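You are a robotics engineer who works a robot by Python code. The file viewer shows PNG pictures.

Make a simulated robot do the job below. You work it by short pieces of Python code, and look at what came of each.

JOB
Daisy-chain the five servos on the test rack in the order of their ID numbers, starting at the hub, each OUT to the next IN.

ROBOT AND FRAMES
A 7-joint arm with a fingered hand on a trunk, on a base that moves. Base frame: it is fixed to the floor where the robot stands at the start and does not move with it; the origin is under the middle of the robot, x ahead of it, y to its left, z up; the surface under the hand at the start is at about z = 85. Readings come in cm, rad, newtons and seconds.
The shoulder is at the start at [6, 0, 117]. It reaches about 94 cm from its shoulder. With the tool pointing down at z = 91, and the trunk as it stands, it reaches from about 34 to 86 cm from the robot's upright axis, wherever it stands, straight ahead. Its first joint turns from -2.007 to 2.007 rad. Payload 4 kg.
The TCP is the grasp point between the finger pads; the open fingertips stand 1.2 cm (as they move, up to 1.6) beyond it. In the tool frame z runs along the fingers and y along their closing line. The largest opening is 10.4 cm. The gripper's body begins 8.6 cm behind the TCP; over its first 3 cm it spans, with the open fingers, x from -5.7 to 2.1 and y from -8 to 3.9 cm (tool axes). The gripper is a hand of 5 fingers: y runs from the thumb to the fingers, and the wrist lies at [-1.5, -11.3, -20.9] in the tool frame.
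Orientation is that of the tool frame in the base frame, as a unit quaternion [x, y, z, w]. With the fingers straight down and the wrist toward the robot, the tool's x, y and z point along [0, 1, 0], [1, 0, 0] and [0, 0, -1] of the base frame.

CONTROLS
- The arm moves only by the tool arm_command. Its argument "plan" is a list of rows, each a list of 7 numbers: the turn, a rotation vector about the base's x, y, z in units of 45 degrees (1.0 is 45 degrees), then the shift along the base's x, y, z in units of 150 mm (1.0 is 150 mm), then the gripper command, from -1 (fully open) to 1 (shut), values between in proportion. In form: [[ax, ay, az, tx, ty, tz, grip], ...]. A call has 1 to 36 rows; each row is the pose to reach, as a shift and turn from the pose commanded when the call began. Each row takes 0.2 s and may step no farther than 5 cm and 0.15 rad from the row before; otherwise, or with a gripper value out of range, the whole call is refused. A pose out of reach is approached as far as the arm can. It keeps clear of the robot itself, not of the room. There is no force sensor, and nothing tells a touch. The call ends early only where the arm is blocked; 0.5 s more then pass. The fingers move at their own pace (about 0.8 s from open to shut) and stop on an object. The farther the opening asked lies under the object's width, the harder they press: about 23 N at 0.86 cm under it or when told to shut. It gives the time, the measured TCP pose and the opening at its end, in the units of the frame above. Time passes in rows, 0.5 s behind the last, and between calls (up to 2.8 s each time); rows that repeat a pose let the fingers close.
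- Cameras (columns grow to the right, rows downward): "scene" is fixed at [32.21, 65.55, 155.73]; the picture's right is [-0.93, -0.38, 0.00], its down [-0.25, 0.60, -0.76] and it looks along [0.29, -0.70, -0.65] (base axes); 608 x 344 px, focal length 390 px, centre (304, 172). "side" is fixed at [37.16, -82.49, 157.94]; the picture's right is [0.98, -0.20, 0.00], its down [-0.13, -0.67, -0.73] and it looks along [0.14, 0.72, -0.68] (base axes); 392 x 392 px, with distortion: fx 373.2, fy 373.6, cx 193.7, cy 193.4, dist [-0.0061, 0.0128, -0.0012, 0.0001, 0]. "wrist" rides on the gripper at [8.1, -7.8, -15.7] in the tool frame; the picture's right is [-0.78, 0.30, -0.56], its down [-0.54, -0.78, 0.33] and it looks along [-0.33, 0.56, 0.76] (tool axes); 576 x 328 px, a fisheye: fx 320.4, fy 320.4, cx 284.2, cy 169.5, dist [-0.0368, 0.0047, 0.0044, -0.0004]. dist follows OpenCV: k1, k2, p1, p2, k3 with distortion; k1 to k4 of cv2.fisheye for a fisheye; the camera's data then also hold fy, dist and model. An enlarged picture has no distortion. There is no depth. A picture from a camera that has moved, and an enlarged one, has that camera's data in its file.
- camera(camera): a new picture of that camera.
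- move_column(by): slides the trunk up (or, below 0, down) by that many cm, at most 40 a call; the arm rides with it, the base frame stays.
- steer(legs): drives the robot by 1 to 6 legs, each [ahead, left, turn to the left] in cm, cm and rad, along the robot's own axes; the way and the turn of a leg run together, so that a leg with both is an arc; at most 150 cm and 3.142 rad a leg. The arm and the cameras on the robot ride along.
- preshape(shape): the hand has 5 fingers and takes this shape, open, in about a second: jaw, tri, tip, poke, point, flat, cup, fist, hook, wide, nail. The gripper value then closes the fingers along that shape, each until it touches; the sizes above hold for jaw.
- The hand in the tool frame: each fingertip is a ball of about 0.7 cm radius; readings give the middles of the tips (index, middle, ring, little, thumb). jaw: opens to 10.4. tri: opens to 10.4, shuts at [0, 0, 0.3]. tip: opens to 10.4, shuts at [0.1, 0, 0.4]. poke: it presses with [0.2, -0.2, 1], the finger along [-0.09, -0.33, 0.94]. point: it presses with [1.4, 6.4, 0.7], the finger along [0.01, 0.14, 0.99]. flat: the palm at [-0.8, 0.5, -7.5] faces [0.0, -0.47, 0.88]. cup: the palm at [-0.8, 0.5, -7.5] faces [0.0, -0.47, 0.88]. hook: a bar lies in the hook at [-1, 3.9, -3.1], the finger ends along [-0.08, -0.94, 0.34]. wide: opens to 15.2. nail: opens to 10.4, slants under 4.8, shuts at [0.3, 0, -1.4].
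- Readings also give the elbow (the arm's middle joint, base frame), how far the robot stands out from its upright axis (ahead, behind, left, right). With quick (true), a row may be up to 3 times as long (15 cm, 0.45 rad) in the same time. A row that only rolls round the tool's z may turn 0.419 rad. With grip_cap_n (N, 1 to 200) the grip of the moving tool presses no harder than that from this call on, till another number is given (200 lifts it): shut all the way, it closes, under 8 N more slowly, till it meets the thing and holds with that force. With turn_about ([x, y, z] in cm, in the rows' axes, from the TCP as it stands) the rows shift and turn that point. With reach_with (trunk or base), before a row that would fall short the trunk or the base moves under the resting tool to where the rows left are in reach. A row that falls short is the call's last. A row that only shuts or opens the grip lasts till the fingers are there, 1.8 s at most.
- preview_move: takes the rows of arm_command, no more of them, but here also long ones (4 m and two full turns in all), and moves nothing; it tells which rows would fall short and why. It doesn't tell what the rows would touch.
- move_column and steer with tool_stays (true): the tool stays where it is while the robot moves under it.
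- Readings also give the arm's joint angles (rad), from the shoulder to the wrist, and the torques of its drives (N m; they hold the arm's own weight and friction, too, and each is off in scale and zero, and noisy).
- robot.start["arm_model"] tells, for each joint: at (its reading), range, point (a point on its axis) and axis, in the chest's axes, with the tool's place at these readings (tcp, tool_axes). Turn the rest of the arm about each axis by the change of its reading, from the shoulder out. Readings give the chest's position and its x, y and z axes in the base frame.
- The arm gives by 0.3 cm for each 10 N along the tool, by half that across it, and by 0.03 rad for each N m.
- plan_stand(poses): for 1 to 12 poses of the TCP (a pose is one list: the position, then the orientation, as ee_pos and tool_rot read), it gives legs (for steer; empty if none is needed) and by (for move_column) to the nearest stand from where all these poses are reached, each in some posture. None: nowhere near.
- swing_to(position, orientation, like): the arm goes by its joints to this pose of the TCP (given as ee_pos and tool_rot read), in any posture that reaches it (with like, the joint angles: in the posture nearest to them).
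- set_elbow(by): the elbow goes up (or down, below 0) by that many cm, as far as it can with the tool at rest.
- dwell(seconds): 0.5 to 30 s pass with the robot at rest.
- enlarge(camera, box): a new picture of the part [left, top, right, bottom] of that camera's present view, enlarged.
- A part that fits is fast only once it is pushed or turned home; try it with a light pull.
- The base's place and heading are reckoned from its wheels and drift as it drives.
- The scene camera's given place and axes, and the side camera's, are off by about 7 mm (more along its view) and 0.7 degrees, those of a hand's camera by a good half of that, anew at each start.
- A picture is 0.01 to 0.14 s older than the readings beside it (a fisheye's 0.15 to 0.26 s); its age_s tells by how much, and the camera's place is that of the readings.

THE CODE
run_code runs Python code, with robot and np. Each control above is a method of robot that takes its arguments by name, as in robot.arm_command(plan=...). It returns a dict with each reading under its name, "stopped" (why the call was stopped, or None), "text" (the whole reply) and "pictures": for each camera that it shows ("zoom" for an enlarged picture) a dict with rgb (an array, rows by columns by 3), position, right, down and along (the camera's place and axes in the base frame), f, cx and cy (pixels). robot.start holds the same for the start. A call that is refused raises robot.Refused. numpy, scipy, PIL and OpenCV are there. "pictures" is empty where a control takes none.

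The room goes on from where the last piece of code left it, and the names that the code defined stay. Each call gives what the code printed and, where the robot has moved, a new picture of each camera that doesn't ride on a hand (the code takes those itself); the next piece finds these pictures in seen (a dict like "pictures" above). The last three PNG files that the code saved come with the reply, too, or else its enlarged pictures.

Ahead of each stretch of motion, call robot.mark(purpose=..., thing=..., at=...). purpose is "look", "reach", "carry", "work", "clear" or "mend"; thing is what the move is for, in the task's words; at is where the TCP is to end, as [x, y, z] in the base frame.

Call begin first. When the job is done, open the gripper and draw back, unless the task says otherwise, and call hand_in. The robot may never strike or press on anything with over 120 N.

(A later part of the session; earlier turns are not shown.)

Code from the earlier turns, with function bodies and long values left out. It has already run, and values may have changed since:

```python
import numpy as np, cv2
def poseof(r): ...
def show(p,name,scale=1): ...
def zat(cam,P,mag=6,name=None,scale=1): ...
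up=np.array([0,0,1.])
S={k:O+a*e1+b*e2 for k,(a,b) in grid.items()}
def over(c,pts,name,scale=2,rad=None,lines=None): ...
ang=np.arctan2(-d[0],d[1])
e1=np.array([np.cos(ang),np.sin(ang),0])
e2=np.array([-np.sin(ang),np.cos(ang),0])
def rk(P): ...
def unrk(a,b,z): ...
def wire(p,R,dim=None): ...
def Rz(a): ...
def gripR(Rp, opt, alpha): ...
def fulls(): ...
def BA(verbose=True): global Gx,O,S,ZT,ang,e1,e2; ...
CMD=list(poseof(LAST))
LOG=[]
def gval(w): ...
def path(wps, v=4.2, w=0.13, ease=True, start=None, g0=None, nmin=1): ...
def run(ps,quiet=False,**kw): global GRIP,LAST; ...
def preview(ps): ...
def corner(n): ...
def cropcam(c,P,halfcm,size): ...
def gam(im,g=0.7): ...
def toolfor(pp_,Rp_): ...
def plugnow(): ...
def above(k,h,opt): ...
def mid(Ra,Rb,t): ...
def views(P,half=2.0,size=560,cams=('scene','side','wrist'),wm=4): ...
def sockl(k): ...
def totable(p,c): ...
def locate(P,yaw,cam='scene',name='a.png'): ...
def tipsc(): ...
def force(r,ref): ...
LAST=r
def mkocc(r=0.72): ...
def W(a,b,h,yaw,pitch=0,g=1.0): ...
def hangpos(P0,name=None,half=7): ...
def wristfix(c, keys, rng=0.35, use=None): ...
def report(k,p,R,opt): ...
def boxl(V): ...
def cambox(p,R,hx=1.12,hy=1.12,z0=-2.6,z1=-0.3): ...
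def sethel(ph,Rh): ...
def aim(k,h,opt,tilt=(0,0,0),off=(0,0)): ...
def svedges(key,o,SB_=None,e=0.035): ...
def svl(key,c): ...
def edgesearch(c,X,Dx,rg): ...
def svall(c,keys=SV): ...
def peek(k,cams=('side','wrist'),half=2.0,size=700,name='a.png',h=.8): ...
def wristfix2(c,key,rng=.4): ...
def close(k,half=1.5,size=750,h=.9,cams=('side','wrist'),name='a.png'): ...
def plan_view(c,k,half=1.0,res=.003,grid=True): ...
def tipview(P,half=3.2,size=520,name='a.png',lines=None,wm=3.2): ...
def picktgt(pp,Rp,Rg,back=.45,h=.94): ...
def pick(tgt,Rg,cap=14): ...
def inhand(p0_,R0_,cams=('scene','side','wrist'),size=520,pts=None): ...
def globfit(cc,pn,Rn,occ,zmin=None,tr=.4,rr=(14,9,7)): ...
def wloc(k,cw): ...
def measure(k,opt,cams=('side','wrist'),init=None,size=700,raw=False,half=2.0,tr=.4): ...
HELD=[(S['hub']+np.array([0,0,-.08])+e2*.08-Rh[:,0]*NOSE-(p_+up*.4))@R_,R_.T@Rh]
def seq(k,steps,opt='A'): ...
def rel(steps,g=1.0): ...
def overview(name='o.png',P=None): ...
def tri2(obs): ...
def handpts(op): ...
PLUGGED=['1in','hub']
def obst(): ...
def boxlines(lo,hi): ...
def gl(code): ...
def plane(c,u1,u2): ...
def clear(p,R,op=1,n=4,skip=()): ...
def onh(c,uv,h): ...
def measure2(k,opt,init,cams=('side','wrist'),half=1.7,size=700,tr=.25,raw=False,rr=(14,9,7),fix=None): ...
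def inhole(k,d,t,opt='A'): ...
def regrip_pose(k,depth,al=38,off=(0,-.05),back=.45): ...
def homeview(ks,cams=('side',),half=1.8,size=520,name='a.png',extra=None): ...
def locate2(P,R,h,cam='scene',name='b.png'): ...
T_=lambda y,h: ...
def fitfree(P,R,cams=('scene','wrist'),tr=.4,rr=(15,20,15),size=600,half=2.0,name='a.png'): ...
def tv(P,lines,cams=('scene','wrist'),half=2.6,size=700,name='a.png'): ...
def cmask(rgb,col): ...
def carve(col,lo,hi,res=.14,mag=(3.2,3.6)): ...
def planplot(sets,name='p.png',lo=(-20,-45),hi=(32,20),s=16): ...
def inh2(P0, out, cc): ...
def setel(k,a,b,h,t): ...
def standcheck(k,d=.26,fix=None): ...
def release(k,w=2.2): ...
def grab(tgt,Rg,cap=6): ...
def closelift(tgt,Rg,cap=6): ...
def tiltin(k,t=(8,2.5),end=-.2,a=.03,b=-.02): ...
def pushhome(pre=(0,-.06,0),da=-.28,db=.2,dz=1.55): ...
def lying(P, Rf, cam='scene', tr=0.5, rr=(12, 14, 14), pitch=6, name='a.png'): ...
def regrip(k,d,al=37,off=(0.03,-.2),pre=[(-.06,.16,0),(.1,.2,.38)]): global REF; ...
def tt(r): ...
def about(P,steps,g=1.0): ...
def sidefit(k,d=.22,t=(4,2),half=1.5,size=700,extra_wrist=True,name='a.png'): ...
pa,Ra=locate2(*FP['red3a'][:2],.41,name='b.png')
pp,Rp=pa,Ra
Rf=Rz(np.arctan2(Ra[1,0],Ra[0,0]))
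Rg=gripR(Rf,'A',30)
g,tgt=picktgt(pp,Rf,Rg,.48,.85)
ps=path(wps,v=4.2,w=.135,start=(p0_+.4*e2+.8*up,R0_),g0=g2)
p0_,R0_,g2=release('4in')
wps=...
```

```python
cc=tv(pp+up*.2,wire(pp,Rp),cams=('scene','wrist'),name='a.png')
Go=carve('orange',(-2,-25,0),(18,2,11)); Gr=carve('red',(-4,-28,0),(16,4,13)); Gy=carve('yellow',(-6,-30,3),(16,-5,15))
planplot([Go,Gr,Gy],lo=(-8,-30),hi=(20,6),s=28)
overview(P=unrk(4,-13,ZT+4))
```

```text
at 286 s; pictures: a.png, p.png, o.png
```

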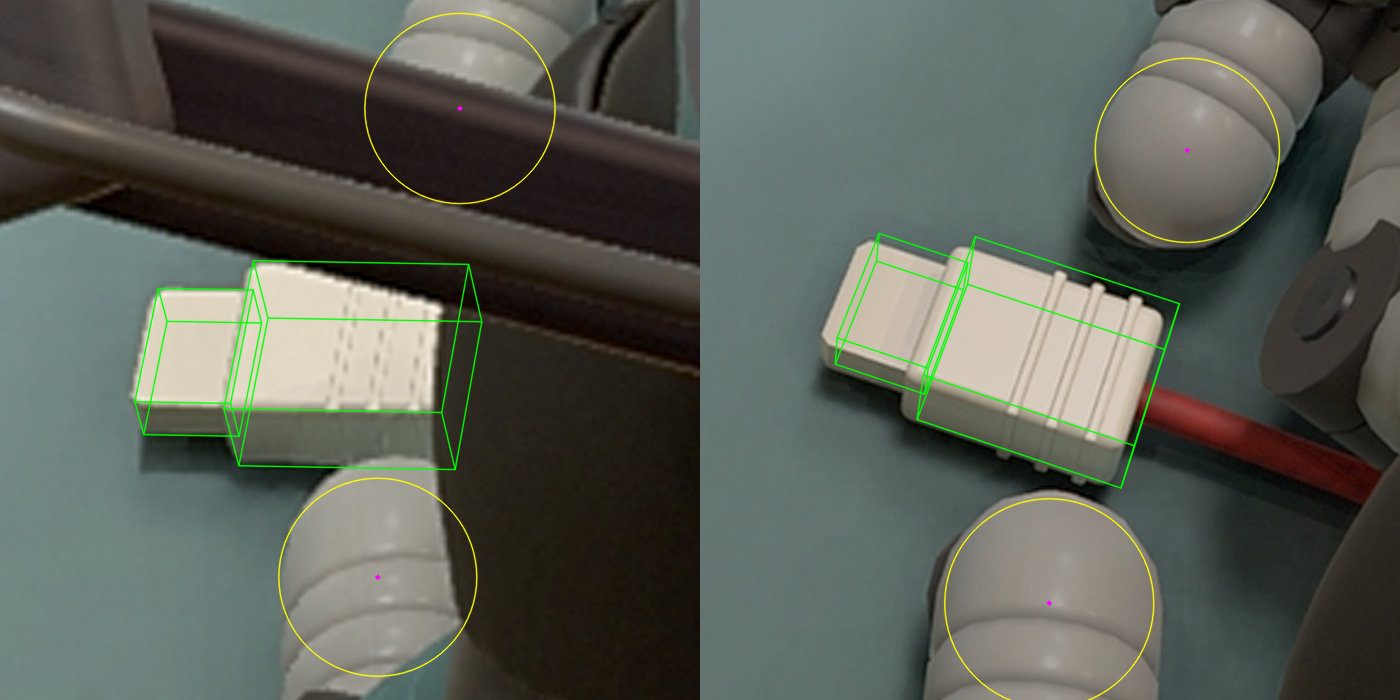

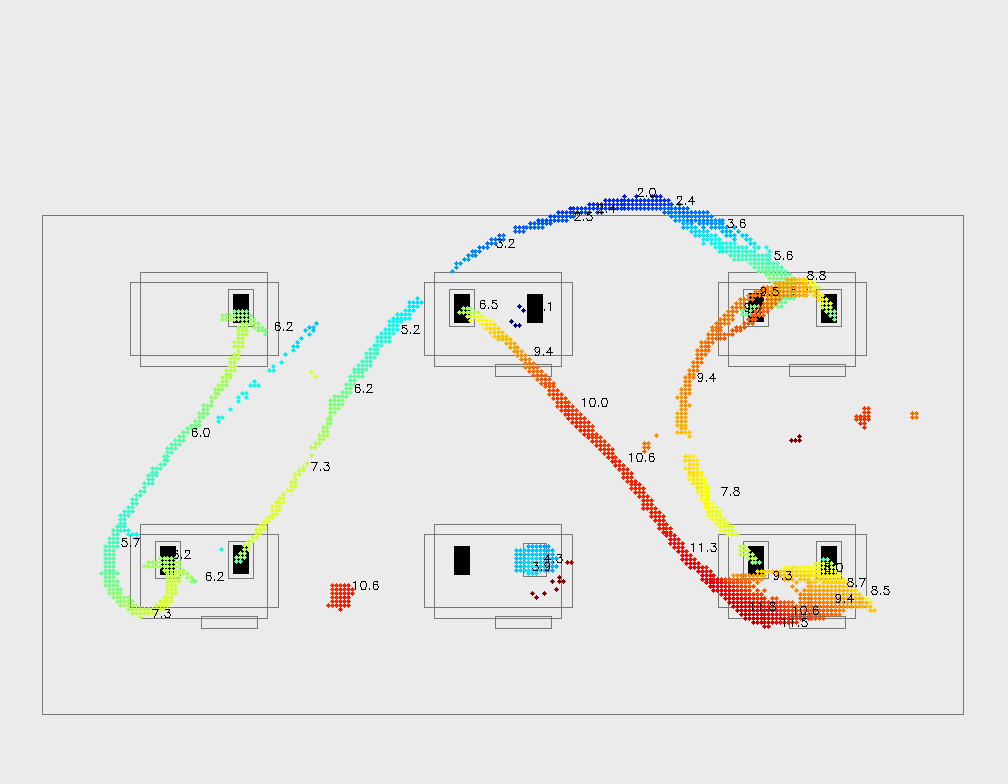

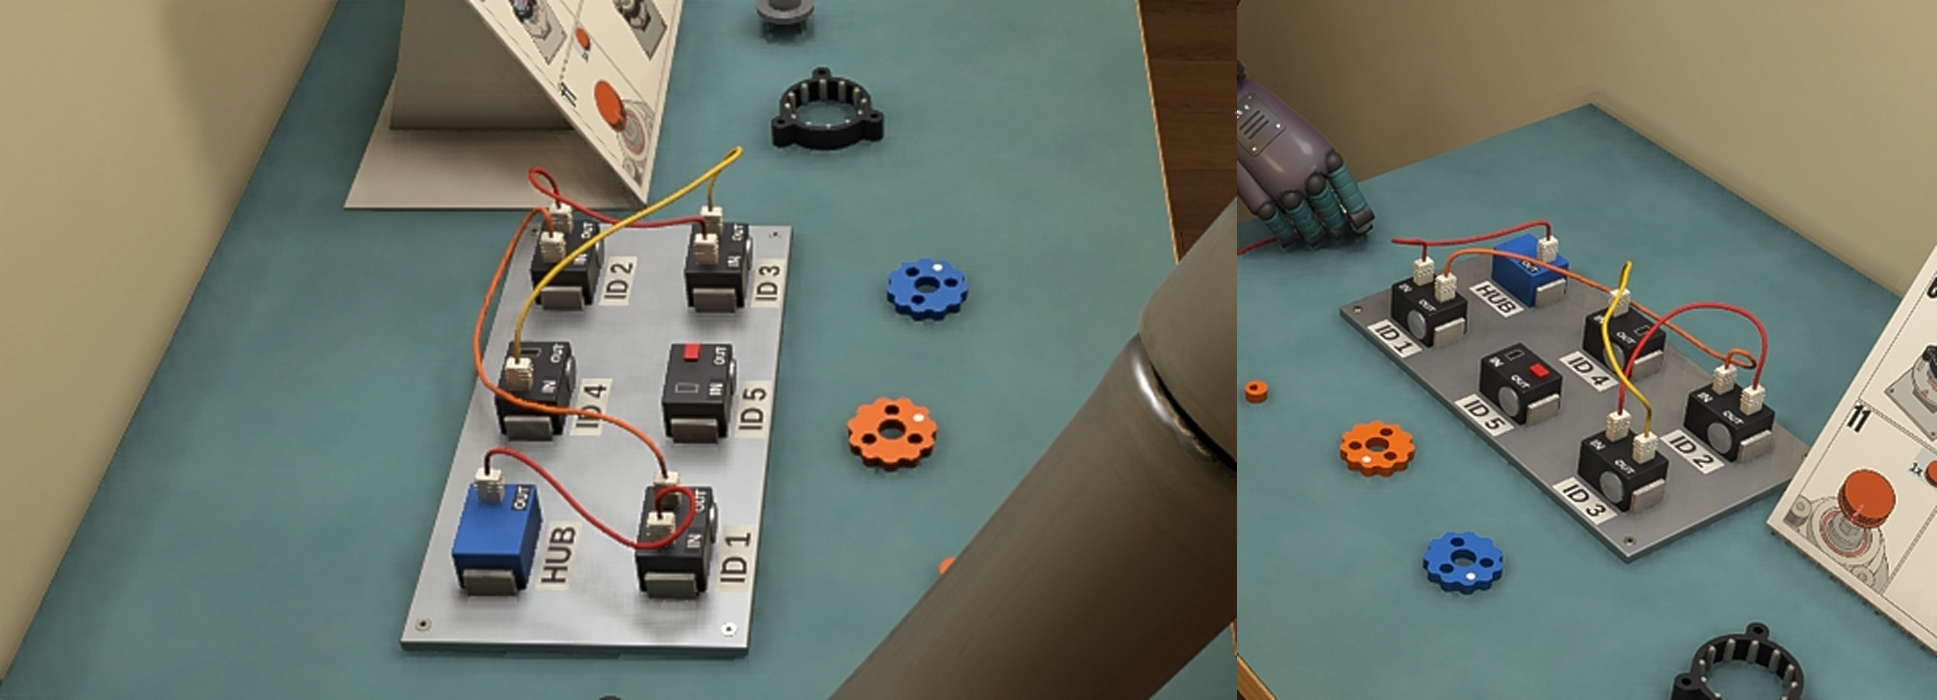

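```python
robot.mark(purpose='carry',thing='last red cable to ID4 OUT',at=[float(x) for x in S['4out']+up*2])
tg=tgt-.05*e2
closelift(tg-up*.08,Rg,6)
```

```text
t 287.4 tcp [ 3.477 15.257 86.24 ] err [-0.073  0.054  0.168] rot [-0.16  0.23  0.26] w 0.81 tips [0.31, 1.02, -1.35] [0.23, -1.28, -1.46] 
 q [-0.935, 1.134, -0.351, 1.464, 2.477, -0.834, -0.129] tau [-0.58, -24.89, -3.81, -2.43, -0.72, -0.42, 0.04] elbow [-28.  20. 132.]
["joints allow a turn about the tool's z of: [3.665, -1.047]"]
at 287 s; pictures: scene, side
```

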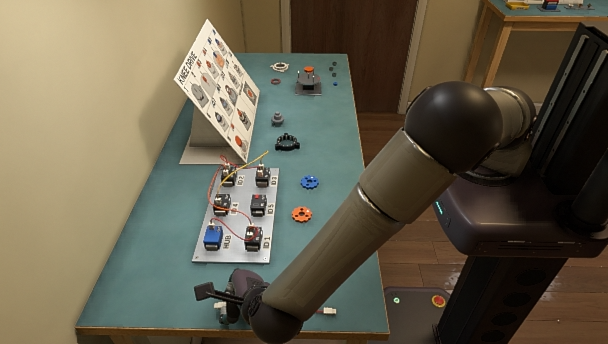

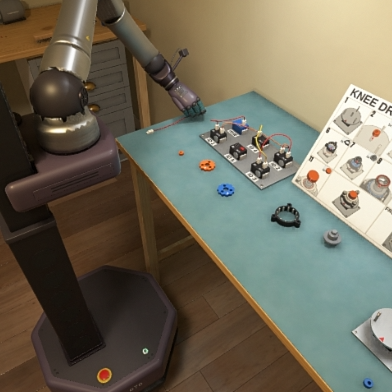

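```python
P0=pp-.17*Rg[:,1]+(CMD[0]-tgt)+.05*up
out,cc=fitfree(P0,Rp,cams=('scene','wrist')); ph,Rh=inh2(P0,out,cc)
```

```text
scene [ 3.654 15.386 86.981] rel rot [-2.6 -7.4  6.7] -0.4
wrist [ 3.718 15.7   87.519] rel rot [-2.  -0.9  1.4] -0.41
[ 3.641 15.418 87.037] in tool [ 0.561 -0.215 -0.79 ] tips in plug [[-0.52, -1.23, 0.32], [-0.59, 1.06, 0.46]] alpha 29.1
at 288 s; pictures: a.png
```

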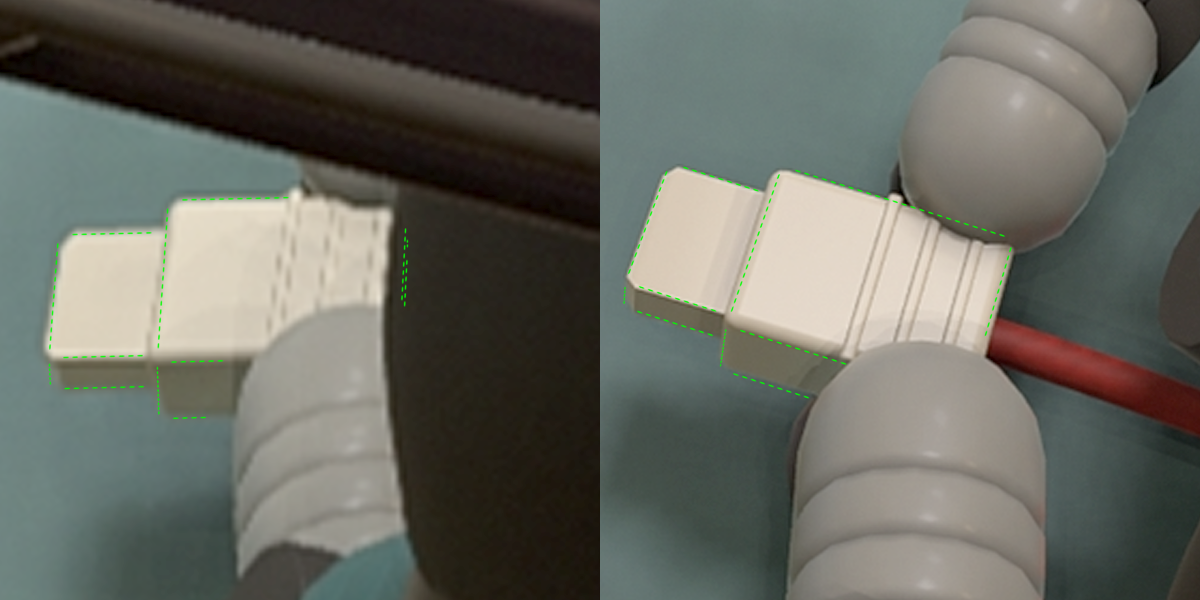

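```python
sethel(ph,Rh); k='4out'
pA,RA=aim(k,.75,'A',tilt=(6,2,0),off=(0.03,-.1))
w1=[W(4.5,15.1,8,0,0),W(8,14.3,19,12,0),W(15.5,11,24.5,45,0),W(21,3.5,24.5,82,0),W(21.7,-1.5,23,90,5)]
ps1=path(w1,v=3.3,w=.11); print(len(ps1))
w2=[W(21.6,-4,19.5,90,12),W(20,-10.5,15,90,42),W(14.8,-14.3,10.8,90,80),(pA+3.3*e1-.5*e2+3.1*up,RA,1.0),(pA+1.2*e1-.15*e2+1.1*up,RA,1.0),(pA,RA,1.0)]
ps2=path(w2,v=3.0,w=.11,start=ps1[-1][:2]); print(len(ps2))
preview(ps1+ps2[:36-len(ps1)]); preview(ps1[::3]+ps2)
for i,(p,R,g_) in enumerate(ps1+ps2):
    pl=p+R@HELD[0]; print(i,(rk(pl)-[0,0,ZT]).round(1),clear(p,R,0,3))
pt,Rt=regrip_pose(k,.25,al=37,off=(.03,-.15),back=.4); print(clear(pt-up*.8,Rt,0,6)); print(np.array([rk(x)-[0,0,ZT] for x in cambox(pt-up*.8,Rt)]).round(1))
```

```text
20
16
every row is in reach
fingertips at the last pose, as now bent (base frame): [[79.1, 9.5, 91.5], [77.0, 11.6, 94.7], [76.9, 11.2, 96.6], [76.9, 10.9, 97.8], [76.8, 8.9, 91.6]]
every row is in reach
fingertips at the last pose, as now bent (base frame): [[79.1, 9.5, 91.5], [77.0, 11.6, 94.7], [76.9, 11.2, 96.6], [76.9, 10.9, 97.8], [76.8, 8.9, 91.6]]
0 [ 3.8 15.3  4. ] [(3.49, 'table', 'nails'), (7.64, 'plate', 'index'), (9.53, 'ID1f', 'index')]
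1 [ 4.3 15.2  7.1] [(6.61, 'table', 'nails'), (9.76, 'plate', 'middle'), (10.43, 'p1in', 'index')]
2 [ 5.  15.  10.2] [(9.71, 'table', 'nails'), (11.81, 'p1in', 'index'), (11.94, 'plate', 'middle')]
3 [ 5.7 14.9 13.3] [(12.78, 'table', 'nails'), (13.68, 'p1in', 'middle'), (14.25, 'ID1', 'middle')]
4 [ 6.7 14.7 16.3] [(15.59, 'p1in', 'ring'), (15.8, 'table', 'nails'), (16.3, 'HUB', 'middle')]
5 [ 8.1 14.3 19.1] [(17.53, 'p1in', 'ring'), (18.15, 'HUB', 'middle'), (18.47, 'ID1', 'ring')]
6 [ 9.3 13.8 20.6] [(18.62, 'p1in', 'little'), (19.15, 'HUB', 'ring'), (19.44, 'phub', 'middle')]
7 [10.6 13.2 22. ] [(19.63, 'p1in', 'little'), (19.97, 'wall', 'index'), (19.98, 'HUB', 'ring')]
8 [12.1 12.6 23.2] [(18.01, 'wall', 'index'), (20.54, 'phub', 'ring'), (20.72, 'HUB', 'ring')]
9 [13.6 11.9 24. ] [(16.07, 'wall', 'index'), (20.95, 'phub', 'ring'), (21.28, 'HUB', 'ring')]
10 [15.  11.2 24.5] [(14.23, 'wall', 'index'), (20.99, 'phub', 'little'), (21.54, 'HUB', 'little')]
11 [16.2 10.6 24.5] [(12.57, 'wall', 'index'), (20.89, 'phub', 'little'), (21.53, 'HUB', 'little')]
12 [17.3  9.7 24.5] [(11.11, 'wall', 'index'), (20.87, 'phub', 'little'), (21.62, 'HUB', 'little')]
13 [18.2  8.7 24.5] [(9.81, 'wall', 'index'), (20.97, 'phub', 'little'), (21.85, 'HUB', 'little')]
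14 [19.1  7.4 24.5] [(8.64, 'wall', 'index'), (21.19, 'phub', 'little'), (22.22, 'HUB', 'little')]
15 [19.8  6.  24.5] [(7.56, 'wall', 'index'), (21.58, 'phub', 'little'), (22.38, 'HUB', 'thumb')]
16 [20.6  4.4 24.5] [(6.53, 'wall', 'index'), (21.61, 'phub', 'thumb'), (22.25, 'HUB', 'thumb')]
17 [21.3  2.2 24.3] [(5.6, 'wall', 'index'), (21.11, 'phub', 'thumb'), (21.24, 'poster', 'palm2')]
18 [21.6 -0.2 23.5] [(5.25, 'wall', 'index'), (18.89, 'poster', 'palm2'), (20.22, 'phub', 'thumb')]
19 [21.7 -1.5 23. ] [(5.09, 'wall', 'middle'), (17.56, 'poster', 'palm2'), (19.83, 'phub', 'thumb')]
20 [21.7 -2.5 21.5] [(5.09, 'wall', 'middle'), (16.91, 'poster', 'palm2'), (18.52, 'phub', 'thumb')]
21 [21.6 -4.2 19.3] [(5.22, 'wall', 'middle'), (15.92, 'poster', 'palm2'), (16.65, 'phub', 'thumb')]
22 [21.3 -5.7 18.1] [(5.5, 'wall', 'middle'), (15.37, 'poster', 'palm2'), (15.7, 'phub', 'thumb')]
23 [21.  -7.2 17.1] [(5.81, 'wall', 'middle'), (14.67, 'p4in', 'thumb'), (14.87, 'poster', 'palm2')]
24 [20.6 -8.6 16.3] [(6.15, 'wall', 'middle'), (13.65, 'p4in', 'thumb'), (14.47, 'poster', 'palm2')]
25 [20.3 -9.8 15.5] [(6.52, 'wall', 'middle'), (12.76, 'p4in', 'thumb'), (13.84, 'ID4', 'thumb')]
26 [ 19.8 -10.8  14.7] [(6.95, 'wall', 'middle'), (11.87, 'p4in', 'thumb'), (12.96, 'ID4', 'thumb')]
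27 [ 19.3 -11.8  14.1] [(7.51, 'wall', 'middle'), (11.01, 'p4in', 'thumb'), (12.1, 'ID4', 'thumb')]
28 [ 18.6 -12.6  13.5] [(8.23, 'wall', 'middle'), (10.17, 'p4in', 'thumb'), (11.24, 'ID4', 'thumb')]
29 [ 17.7 -13.3  12.9] [(9.09, 'wall', 'middle'), (9.3, 'p4in', 'thumb'), (10.34, 'ID4', 'thumb')]
30 [ 16.7 -13.8  12.3] [(8.34, 'p4in', 'thumb'), (9.33, 'ID4', 'thumb'), (10.07, 'wall', 'middle')]
31 [ 15.6 -14.1  11.5] [(7.21, 'p4in', 'thumb'), (8.18, 'ID4', 'thumb'), (9.3, 'ID4f', 'thumb')]
32 [ 14.1 -14.2  10.3] [(5.65, 'p4in', 'thumb'), (6.67, 'ID4', 'thumb'), (7.77, 'ID4f', 'thumb')]
33 [ 11.8 -13.8   8.5] [(3.66, 'p4in', 'thumb'), (4.77, 'ID4', 'thumb'), (5.45, 'ID4h', 'thumb')]
34 [ 10.1 -13.5   6.8] [(2.2, 'p4in', 'thumb'), (3.0, 'ID4', 'index'), (3.56, 'ID4h', 'thumb')]
35 [  9.1 -13.4   5.9] [(1.63, 'p4in', 'thumb'), (1.98, 'ID4', 'index'), (2.6, 'ID4h', 'thumb')]
[(-0.06, 'ID4', 'index'), (0.52, 'ID4h', 'thumb'), (1.0, 'ID4f', 'index'), (1.24, 'p4in', 'middle'), (2.18, 'p1in', 'cam'), (2.84, 'ID1', 'cam')]
[[ 0.3  5.7  6. ]
 [ 1.6  3.8  5.5]
 [-1.4  4.4  6.5]
 [-0.1  2.5  6. ]
 [ 1.   5.6  8.1]
 [ 2.3  3.8  7.7]
 [-0.8  4.3  8.6]
 [ 0.5  2.5  8.2]]
at 288 s; pictures: scene, side
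```

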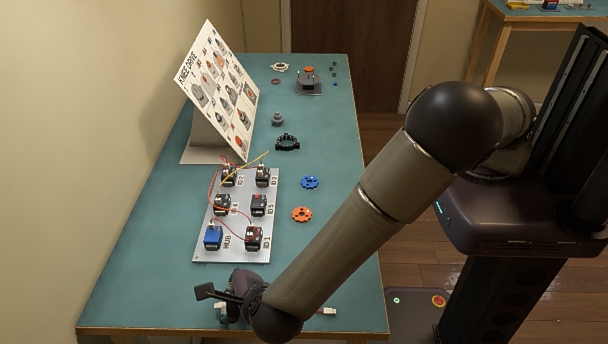

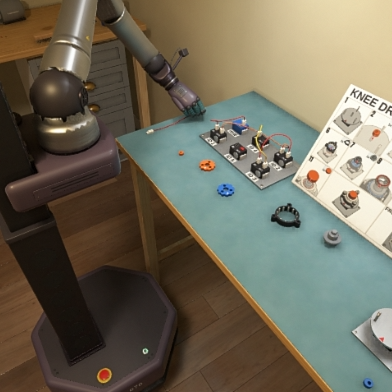

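```python
robot.mark(purpose='carry',thing='last red cable to ID4 OUT',at=[float(x) for x in pA])
run(ps1)
```

```text
t 292.8 tcp [ 21.75  -1.64 107.04] err [-0.129  0.056  0.02 ] rot [ 0.2  -0.09 -0.06] w 0.83 tips [0.34, 0.93, -1.38] [0.23, -1.28, -1.46] 
 q [0.595, 1.098, 1.079, 1.147, 2.353, -0.649, -2.686] tau [-0.64, -25.61, 8.27, -4.22, 0.05, 0.67, 0.05] elbow [-22. -24. 133.]
["joints allow a turn about the tool's z of: [1.396, -0.175]"]
at 293 s; pictures: scene, side
```

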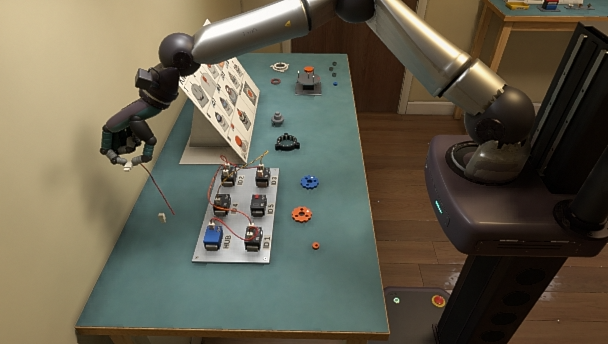

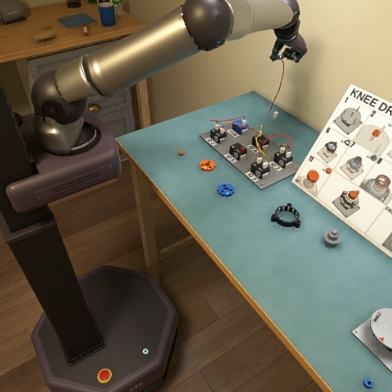

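```python
fulls(); P=unrk(21,-5,ZT+11)
ca=zat('scene',P,2.0); cb=zat('side',P,2.6)
Gr=carve('red',(14,-16,0),(29,6,26),res=.16,mag=(2,2.6))
for h0 in range(0,26,2):
    m=(Gr[:,2]>=h0)&(Gr[:,2]<h0+2)
    if m.any(): print(h0,Gr[m].mean(0).round(1),m.sum())
overview(P=P)
```

```text
4 [20.4 -4.8  5.9] 1
6 [20.5 -4.7  6.9] 22
8 [20.6 -4.7  8.2] 4
at 295 s; pictures: o.png
```

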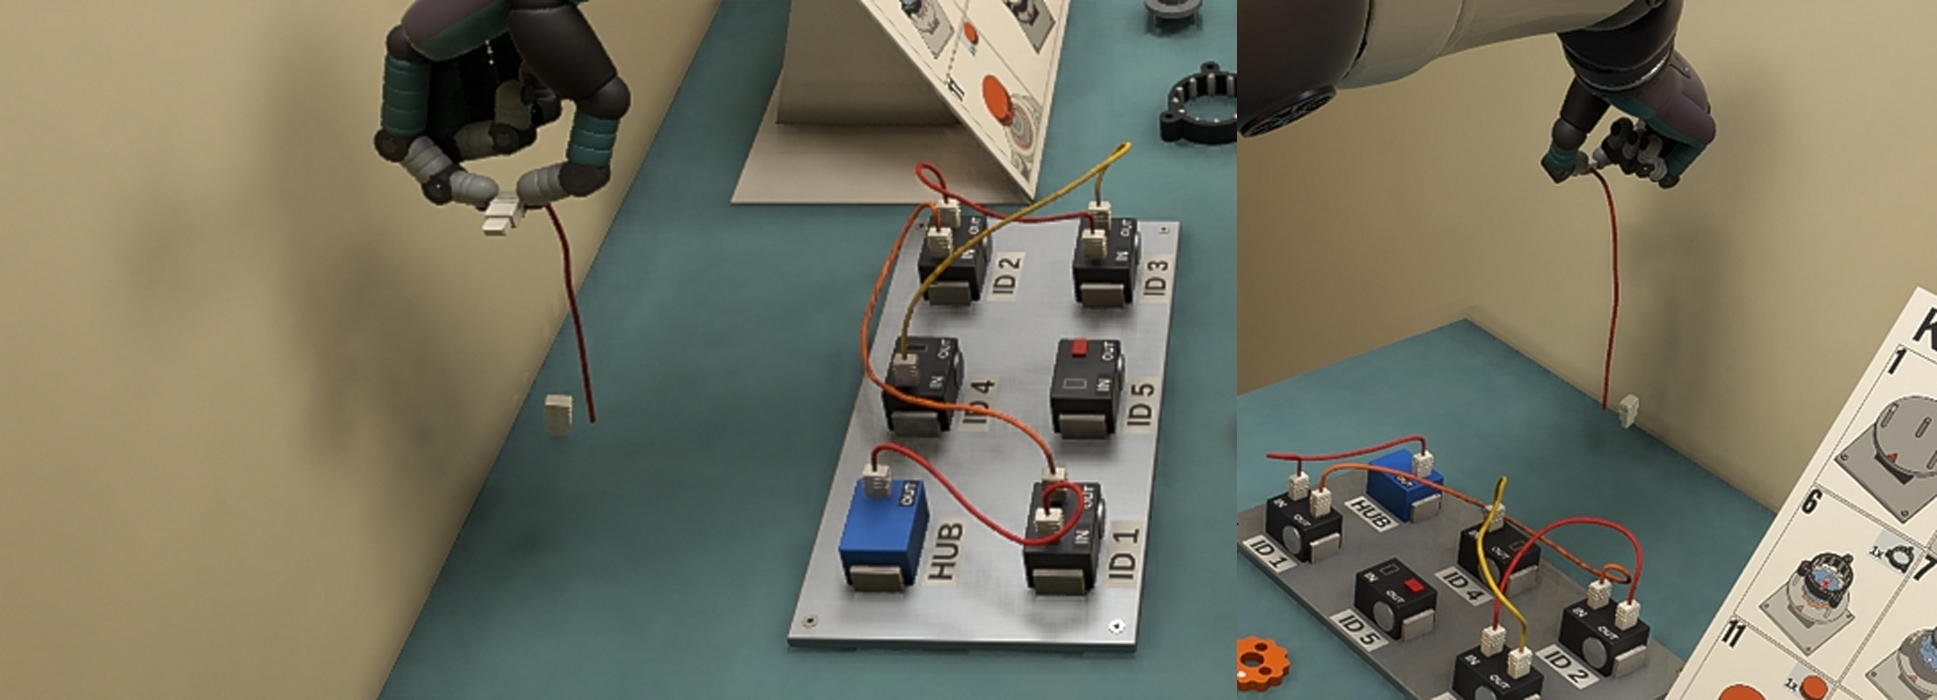

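```python
fulls(); P=unrk(21.5,-5,ZT+5)
ca=cropcam(zat('scene',P,5),P,5,600); cb=cropcam(zat('side',P,5),P,5,600)
show(np.hstack([over(dict(c,rgb=gam(c['rgb'])),np.array([P]),None,1,.1,None) for c in (ca,cb)]),'a.png')
```

```text
at 298 s; pictures: a.png
```

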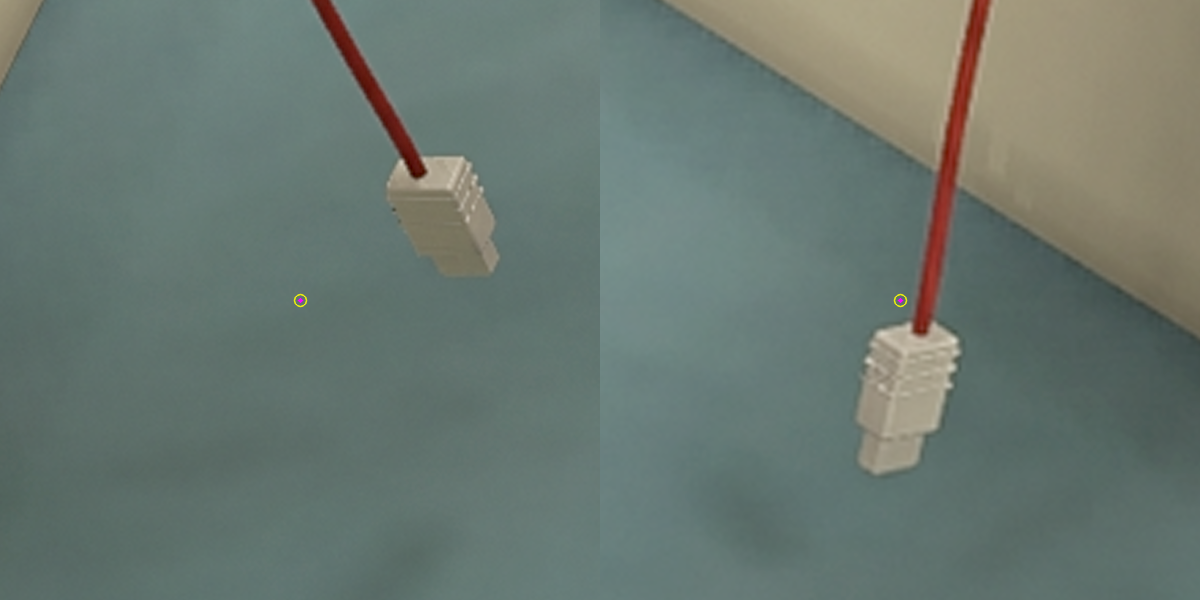

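```python
w2=[W(21.6,-3.3,19.6,90,8),W(20.5,-9.5,15,90,38),W(14.8,-14.3,10.8,90,80),(pA+3.3*e1-.5*e2+3.1*up,RA,1.0),(pA+1.2*e1-.15*e2+1.1*up,RA,1.0),(pA,RA,1.0)]
ps2=path(w2,v=2.6,w=.1); print(len(ps2)); preview(ps2)
fulls(); P=unrk(21.5,-5,ZT+5)
ca=cropcam(zat('scene',P,5),P,5,600); cb=cropcam(zat('side',P,5),P,5,600)
show(np.hstack([over(dict(c,rgb=gam(c['rgb'])),np.array([P]),None,1,.1,None) for c in (ca,cb)]),'a.png')
```

```text
19
every row is in reach
fingertips at the last pose, as now bent (base frame): [[79.0, 9.6, 91.5], [77.0, 11.6, 94.7], [76.9, 11.2, 96.6], [76.9, 10.9, 97.8], [76.8, 8.9, 91.6]]
at 299 s; pictures: scene, side, a.png
```

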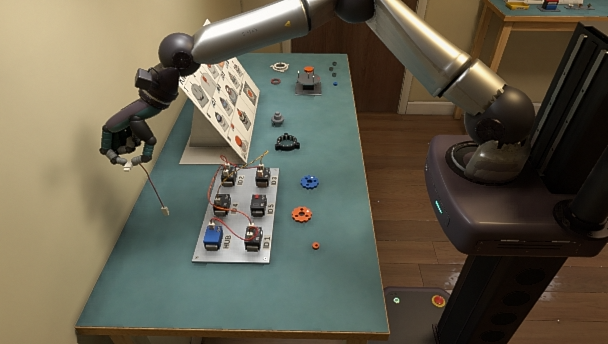

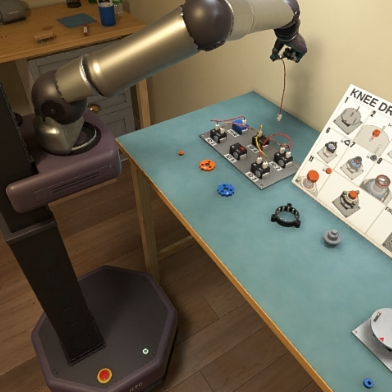

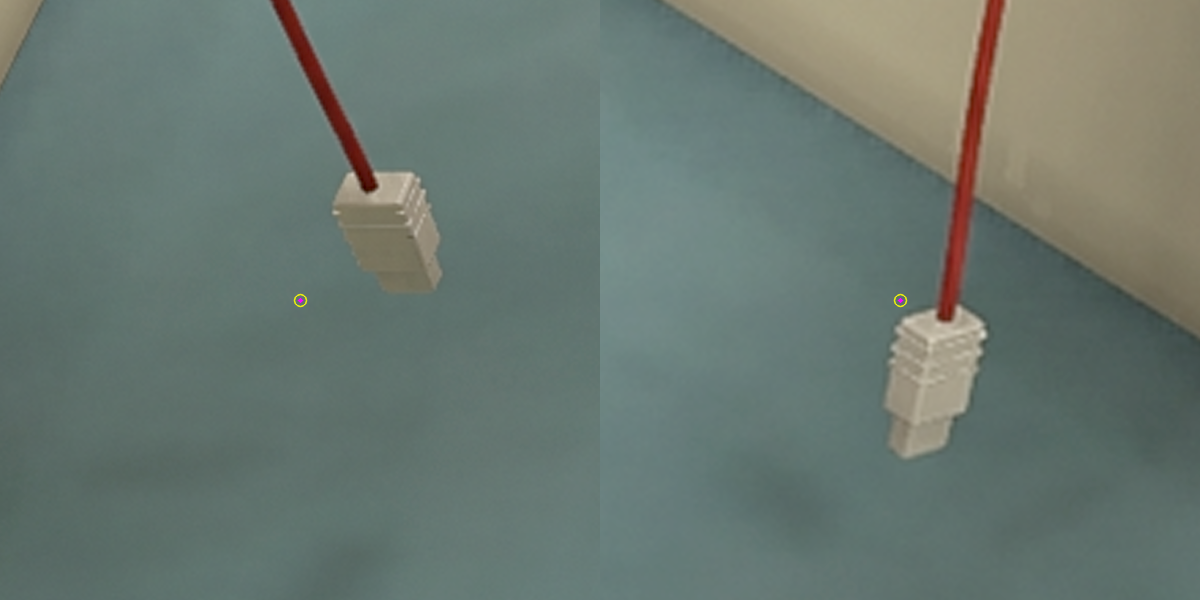

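```python
w2=[W(22.4,-3.0,19.6,90,8),W(21.3,-9.5,15,90,38),W(15,-14.3,10.9,90,80),(pA+3.3*e1-.5*e2+3.0*up,RA,1.0),(pA+1.2*e1-.15*e2+1.0*up,RA,1.0),(pA,RA,1.0)]
ps2=path(w2,v=2.6,w=.1)
ps2=ps2[:-1]+[((ps2[-2][0]*.3+pA*.7),RA,1.0),(pA,RA,1.0)]
robot.mark(purpose='carry',thing='last red cable to ID4 OUT',at=[float(x) for x in pA])
run(ps2)
```

```text
t 304.4 tcp [  9.265 -14.467  90.81 ] err [ 0.001 -0.133 -0.093] rot [ 0.2   0.11 -0.11] w 0.83 tips [0.34, 0.93, -1.38] [0.23, -1.28, -1.46] 
 q [-0.031, 1.03, 0.194, 1.628, 1.25, -1.012, -1.77] tau [0.0, -23.83, 0.64, -3.0, -0.83, -0.52, 0.09] elbow [-18.  -5. 135.]
["joints allow a turn about the tool's z of: [2.269, -0.698]"]
at 304 s; pictures: scene, side
```

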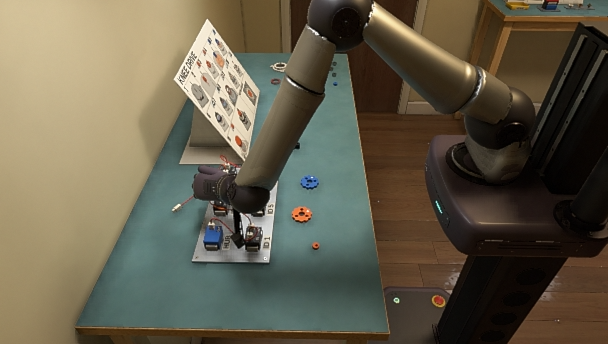

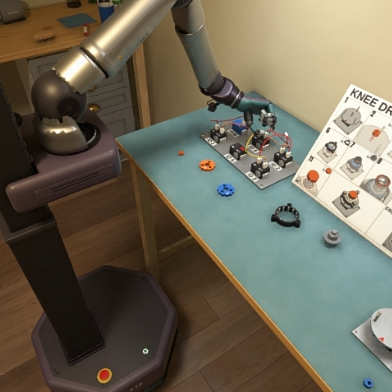

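```python
overview(P=unrk(11,-12,ZT+4))
ph,Rh,cc=measure('4out','A',raw=True,size=700)
```

```text
wrist shift [-0.077  0.026 -0.203] far [ 0.09  0.15 -0.13] score 0.75
wrist shift [-0.019 -0.028  0.027] score 0.12
nose tip a,b,h [-0.014  0.182  0.631] rot about a,b,z [11.5  3.6 -3.5]
{'n': [125, 92], 'med': 0.003, 'shift': array([0., 0., 0.])} -0.751
nose tip a,b,h [0.009 0.187 0.64 ] rot about a,b,z [11.9  3.  -3.5]
at 304 s; pictures: o.png, a.png
```

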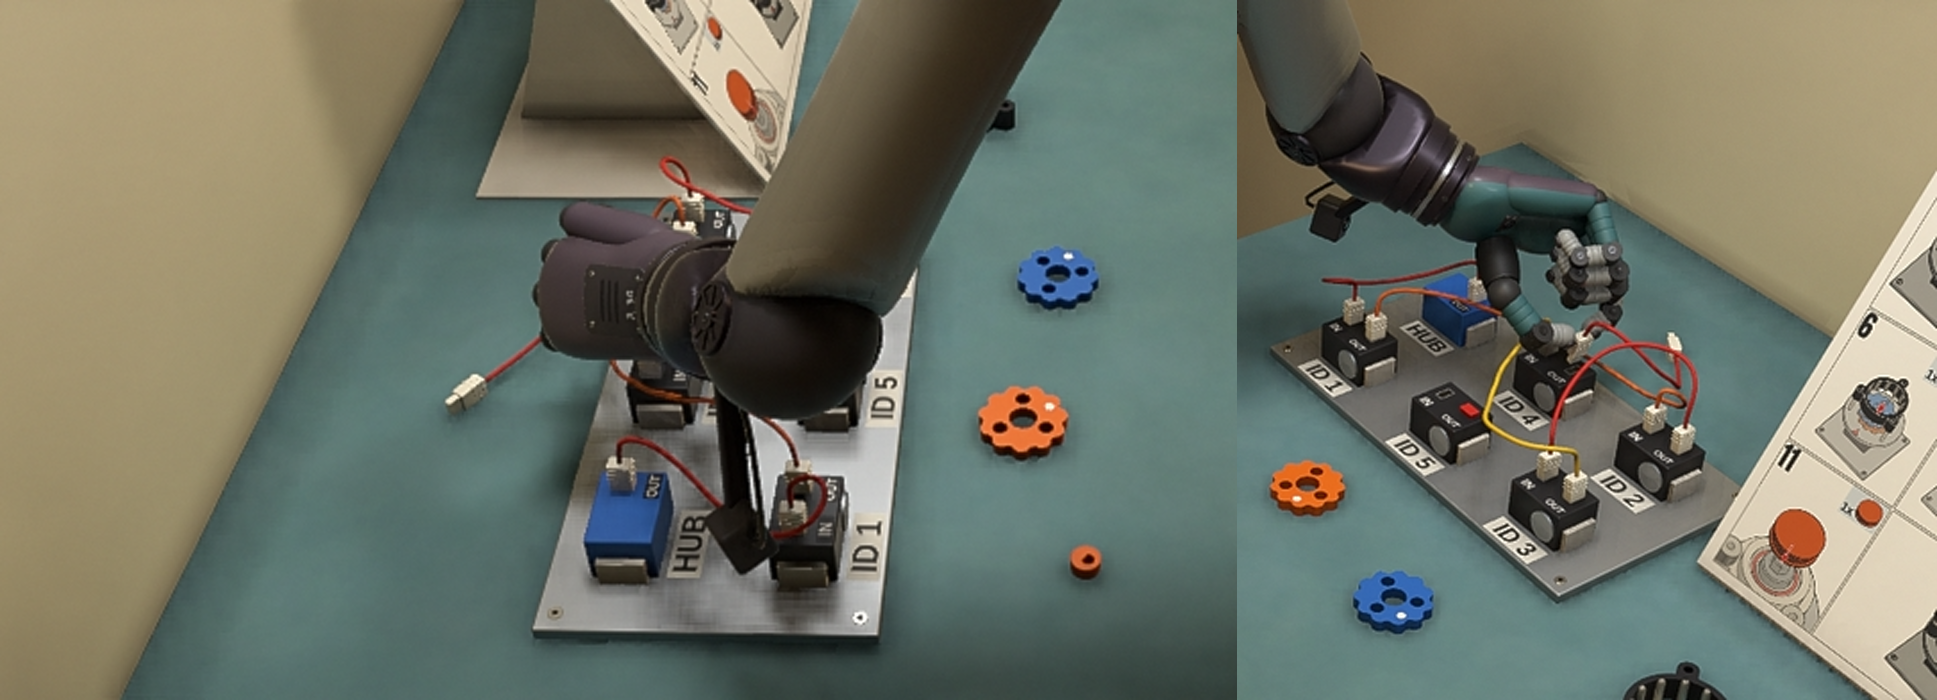

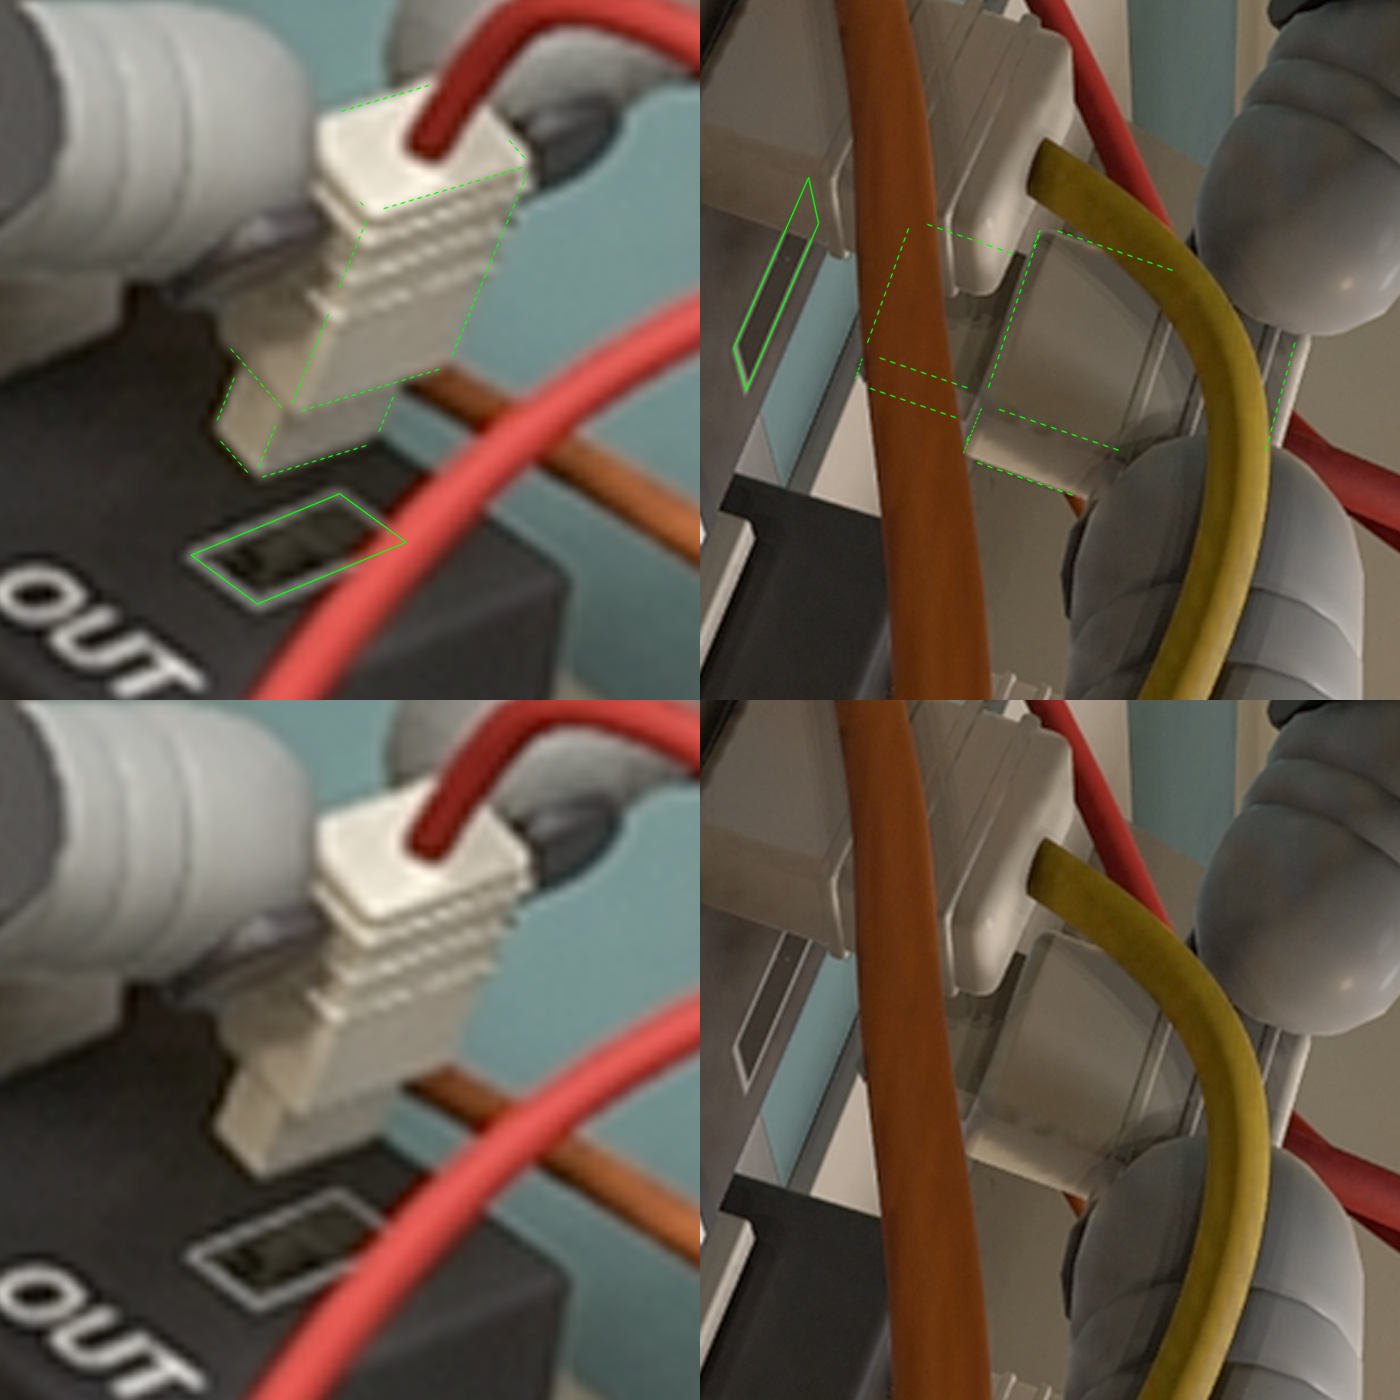

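```python
sethel(ph,Rh); REF=LAST
print('tips in plug frame',((tipsc()[[0,4]]-ph)@Rh).round(2).tolist())
for ta in (5,7,9,11):
    p_,R_=aim(k,-.6,'A',tilt=(ta,1,0)); print(ta,np.degrees(np.arcsin(-R_[2,2])).round(1),clear(p_,R_,0,5),np.array([rk(x)-[0,0,ZT] for x in cambox(p_,R_)])[[1,3]].round(1).tolist())
P=unrk(21,-9,ZT+.5); fulls()
show(np.hstack([gam(cropcam(zat(cam,P,6),P,3.5,600)['rgb']) for cam in ('scene','side')]),'a.png')
```

```text
tips in plug frame [[-0.64, -1.12, 0.39], [-0.68, 1.1, 0.36]]
5 28.2 [(0.78, 'ID4', 'index'), (1.23, 'p4in', 'thumb'), (1.25, 'ID4h', 'thumb'), (1.74, 'ID1', 'cam'), (1.85, 'ID4f', 'index')] [[1.4, 3.9, 3.5], [-0.3, 2.6, 4.2]]
7 30.2 [(0.79, 'ID4', 'index'), (1.26, 'ID4h', 'thumb'), (1.31, 'p4in', 'thumb'), (1.86, 'ID4f', 'index'), (1.94, 'ID1', 'cam')] [[1.4, 3.9, 4.1], [-0.3, 2.6, 4.8]]
9 32.2 [(0.79, 'ID4', 'index'), (1.27, 'ID4h', 'thumb'), (1.38, 'p4in', 'thumb'), (1.86, 'ID4f', 'index'), (2.06, 'p1in', 'cam')] [[1.4, 3.8, 4.7], [-0.3, 2.5, 5.3]]
11 34.2 [(0.79, 'ID4', 'index'), (1.28, 'ID4h', 'thumb'), (1.46, 'p4in', 'thumb'), (1.86, 'ID4f', 'index'), (2.05, 'p1in', 'cam')] [[1.4, 3.8, 5.3], [-0.3, 2.4, 5.8]]
at 304 s; pictures: a.png
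```

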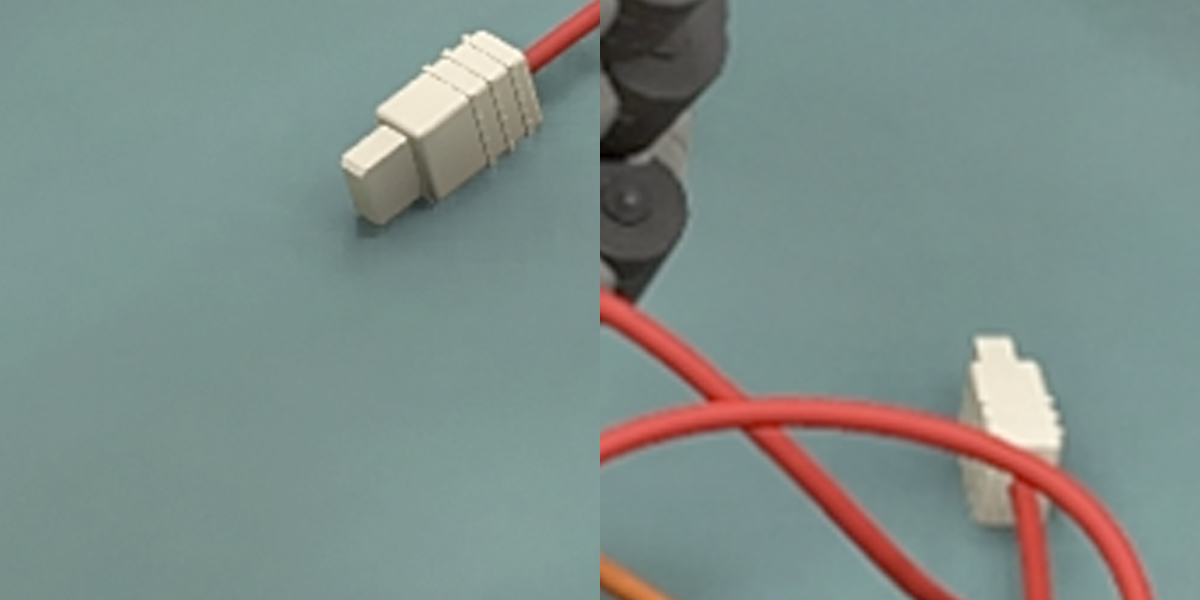

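```python
ps=seq(k,[(.02,.09,.55,(10,2.4,-2.2)),(.04,.0,.35,(7.5,1.5,-.6)),(.04,-.01,.2,(6.5,1,0)),(.04,-.01,.13,(6.5,1,0))])
robot.mark(purpose='work',thing='red plug into ID4 OUT',at=[float(x) for x in ps[-1][0]])
run(ps); print(force(LAST,REF))
```

```text
t 305.2 tcp [  9.162 -14.373  90.71 ] err [-0.145 -0.016  0.181] rot [ 0.03  0.15 -0.26] w 0.83 tips [0.34, 0.93, -1.38] [0.23, -1.28, -1.46] 
 q [-0.077, 1.068, 0.152, 1.649, 1.152, -1.08, -1.703] tau [-0.69, -24.16, 0.13, -3.19, -0.74, -0.7, 0.14] elbow [-16.  -4. 134.]
["joints allow a turn about the tool's z of: [2.269, -0.698]"]
[ 0.3 -0.3 -0.9]
at 305 s; pictures: scene, side
```

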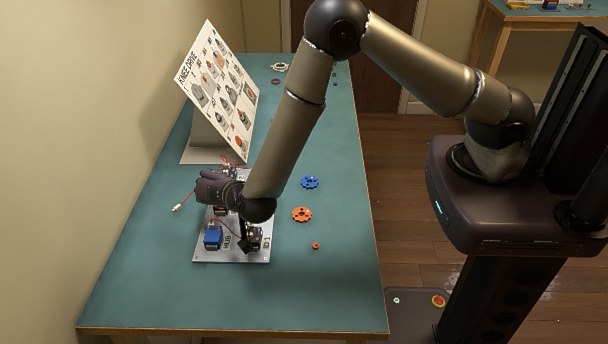

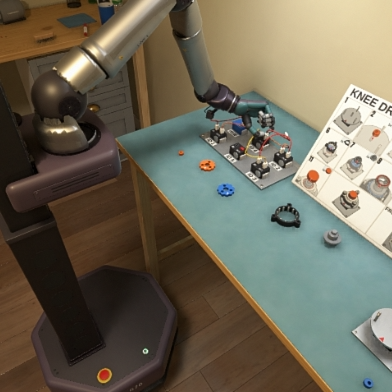

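```python
ph,Rh,cc=measure(k,'A',raw=True,half=1.6,tr=.25)
print('tips in plug frame',((tipsc()[[0,4]]-ph)@Rh).round(2).tolist())
```

```text
wrist shift [-0.201 -0.064 -0.281] far [0.17 0.16 0.23] score 0.74
wrist shift [0.037 0.01  0.136] score -0.01
nose tip a,b,h [-0.02  -0.069  0.254] rot about a,b,z [ 6.5  1.2 -0.5]
{'n': [136, 101], 'med': 0.006, 'shift': array([0., 0., 0.])} -0.782
nose tip a,b,h [-0.014 -0.089  0.267] rot about a,b,z [ 6.   1.2 -0.7]
tips in plug frame [[-0.5, -1.16, 0.45], [-0.54, 1.05, 0.39]]
at 305 s; pictures: a.png
```

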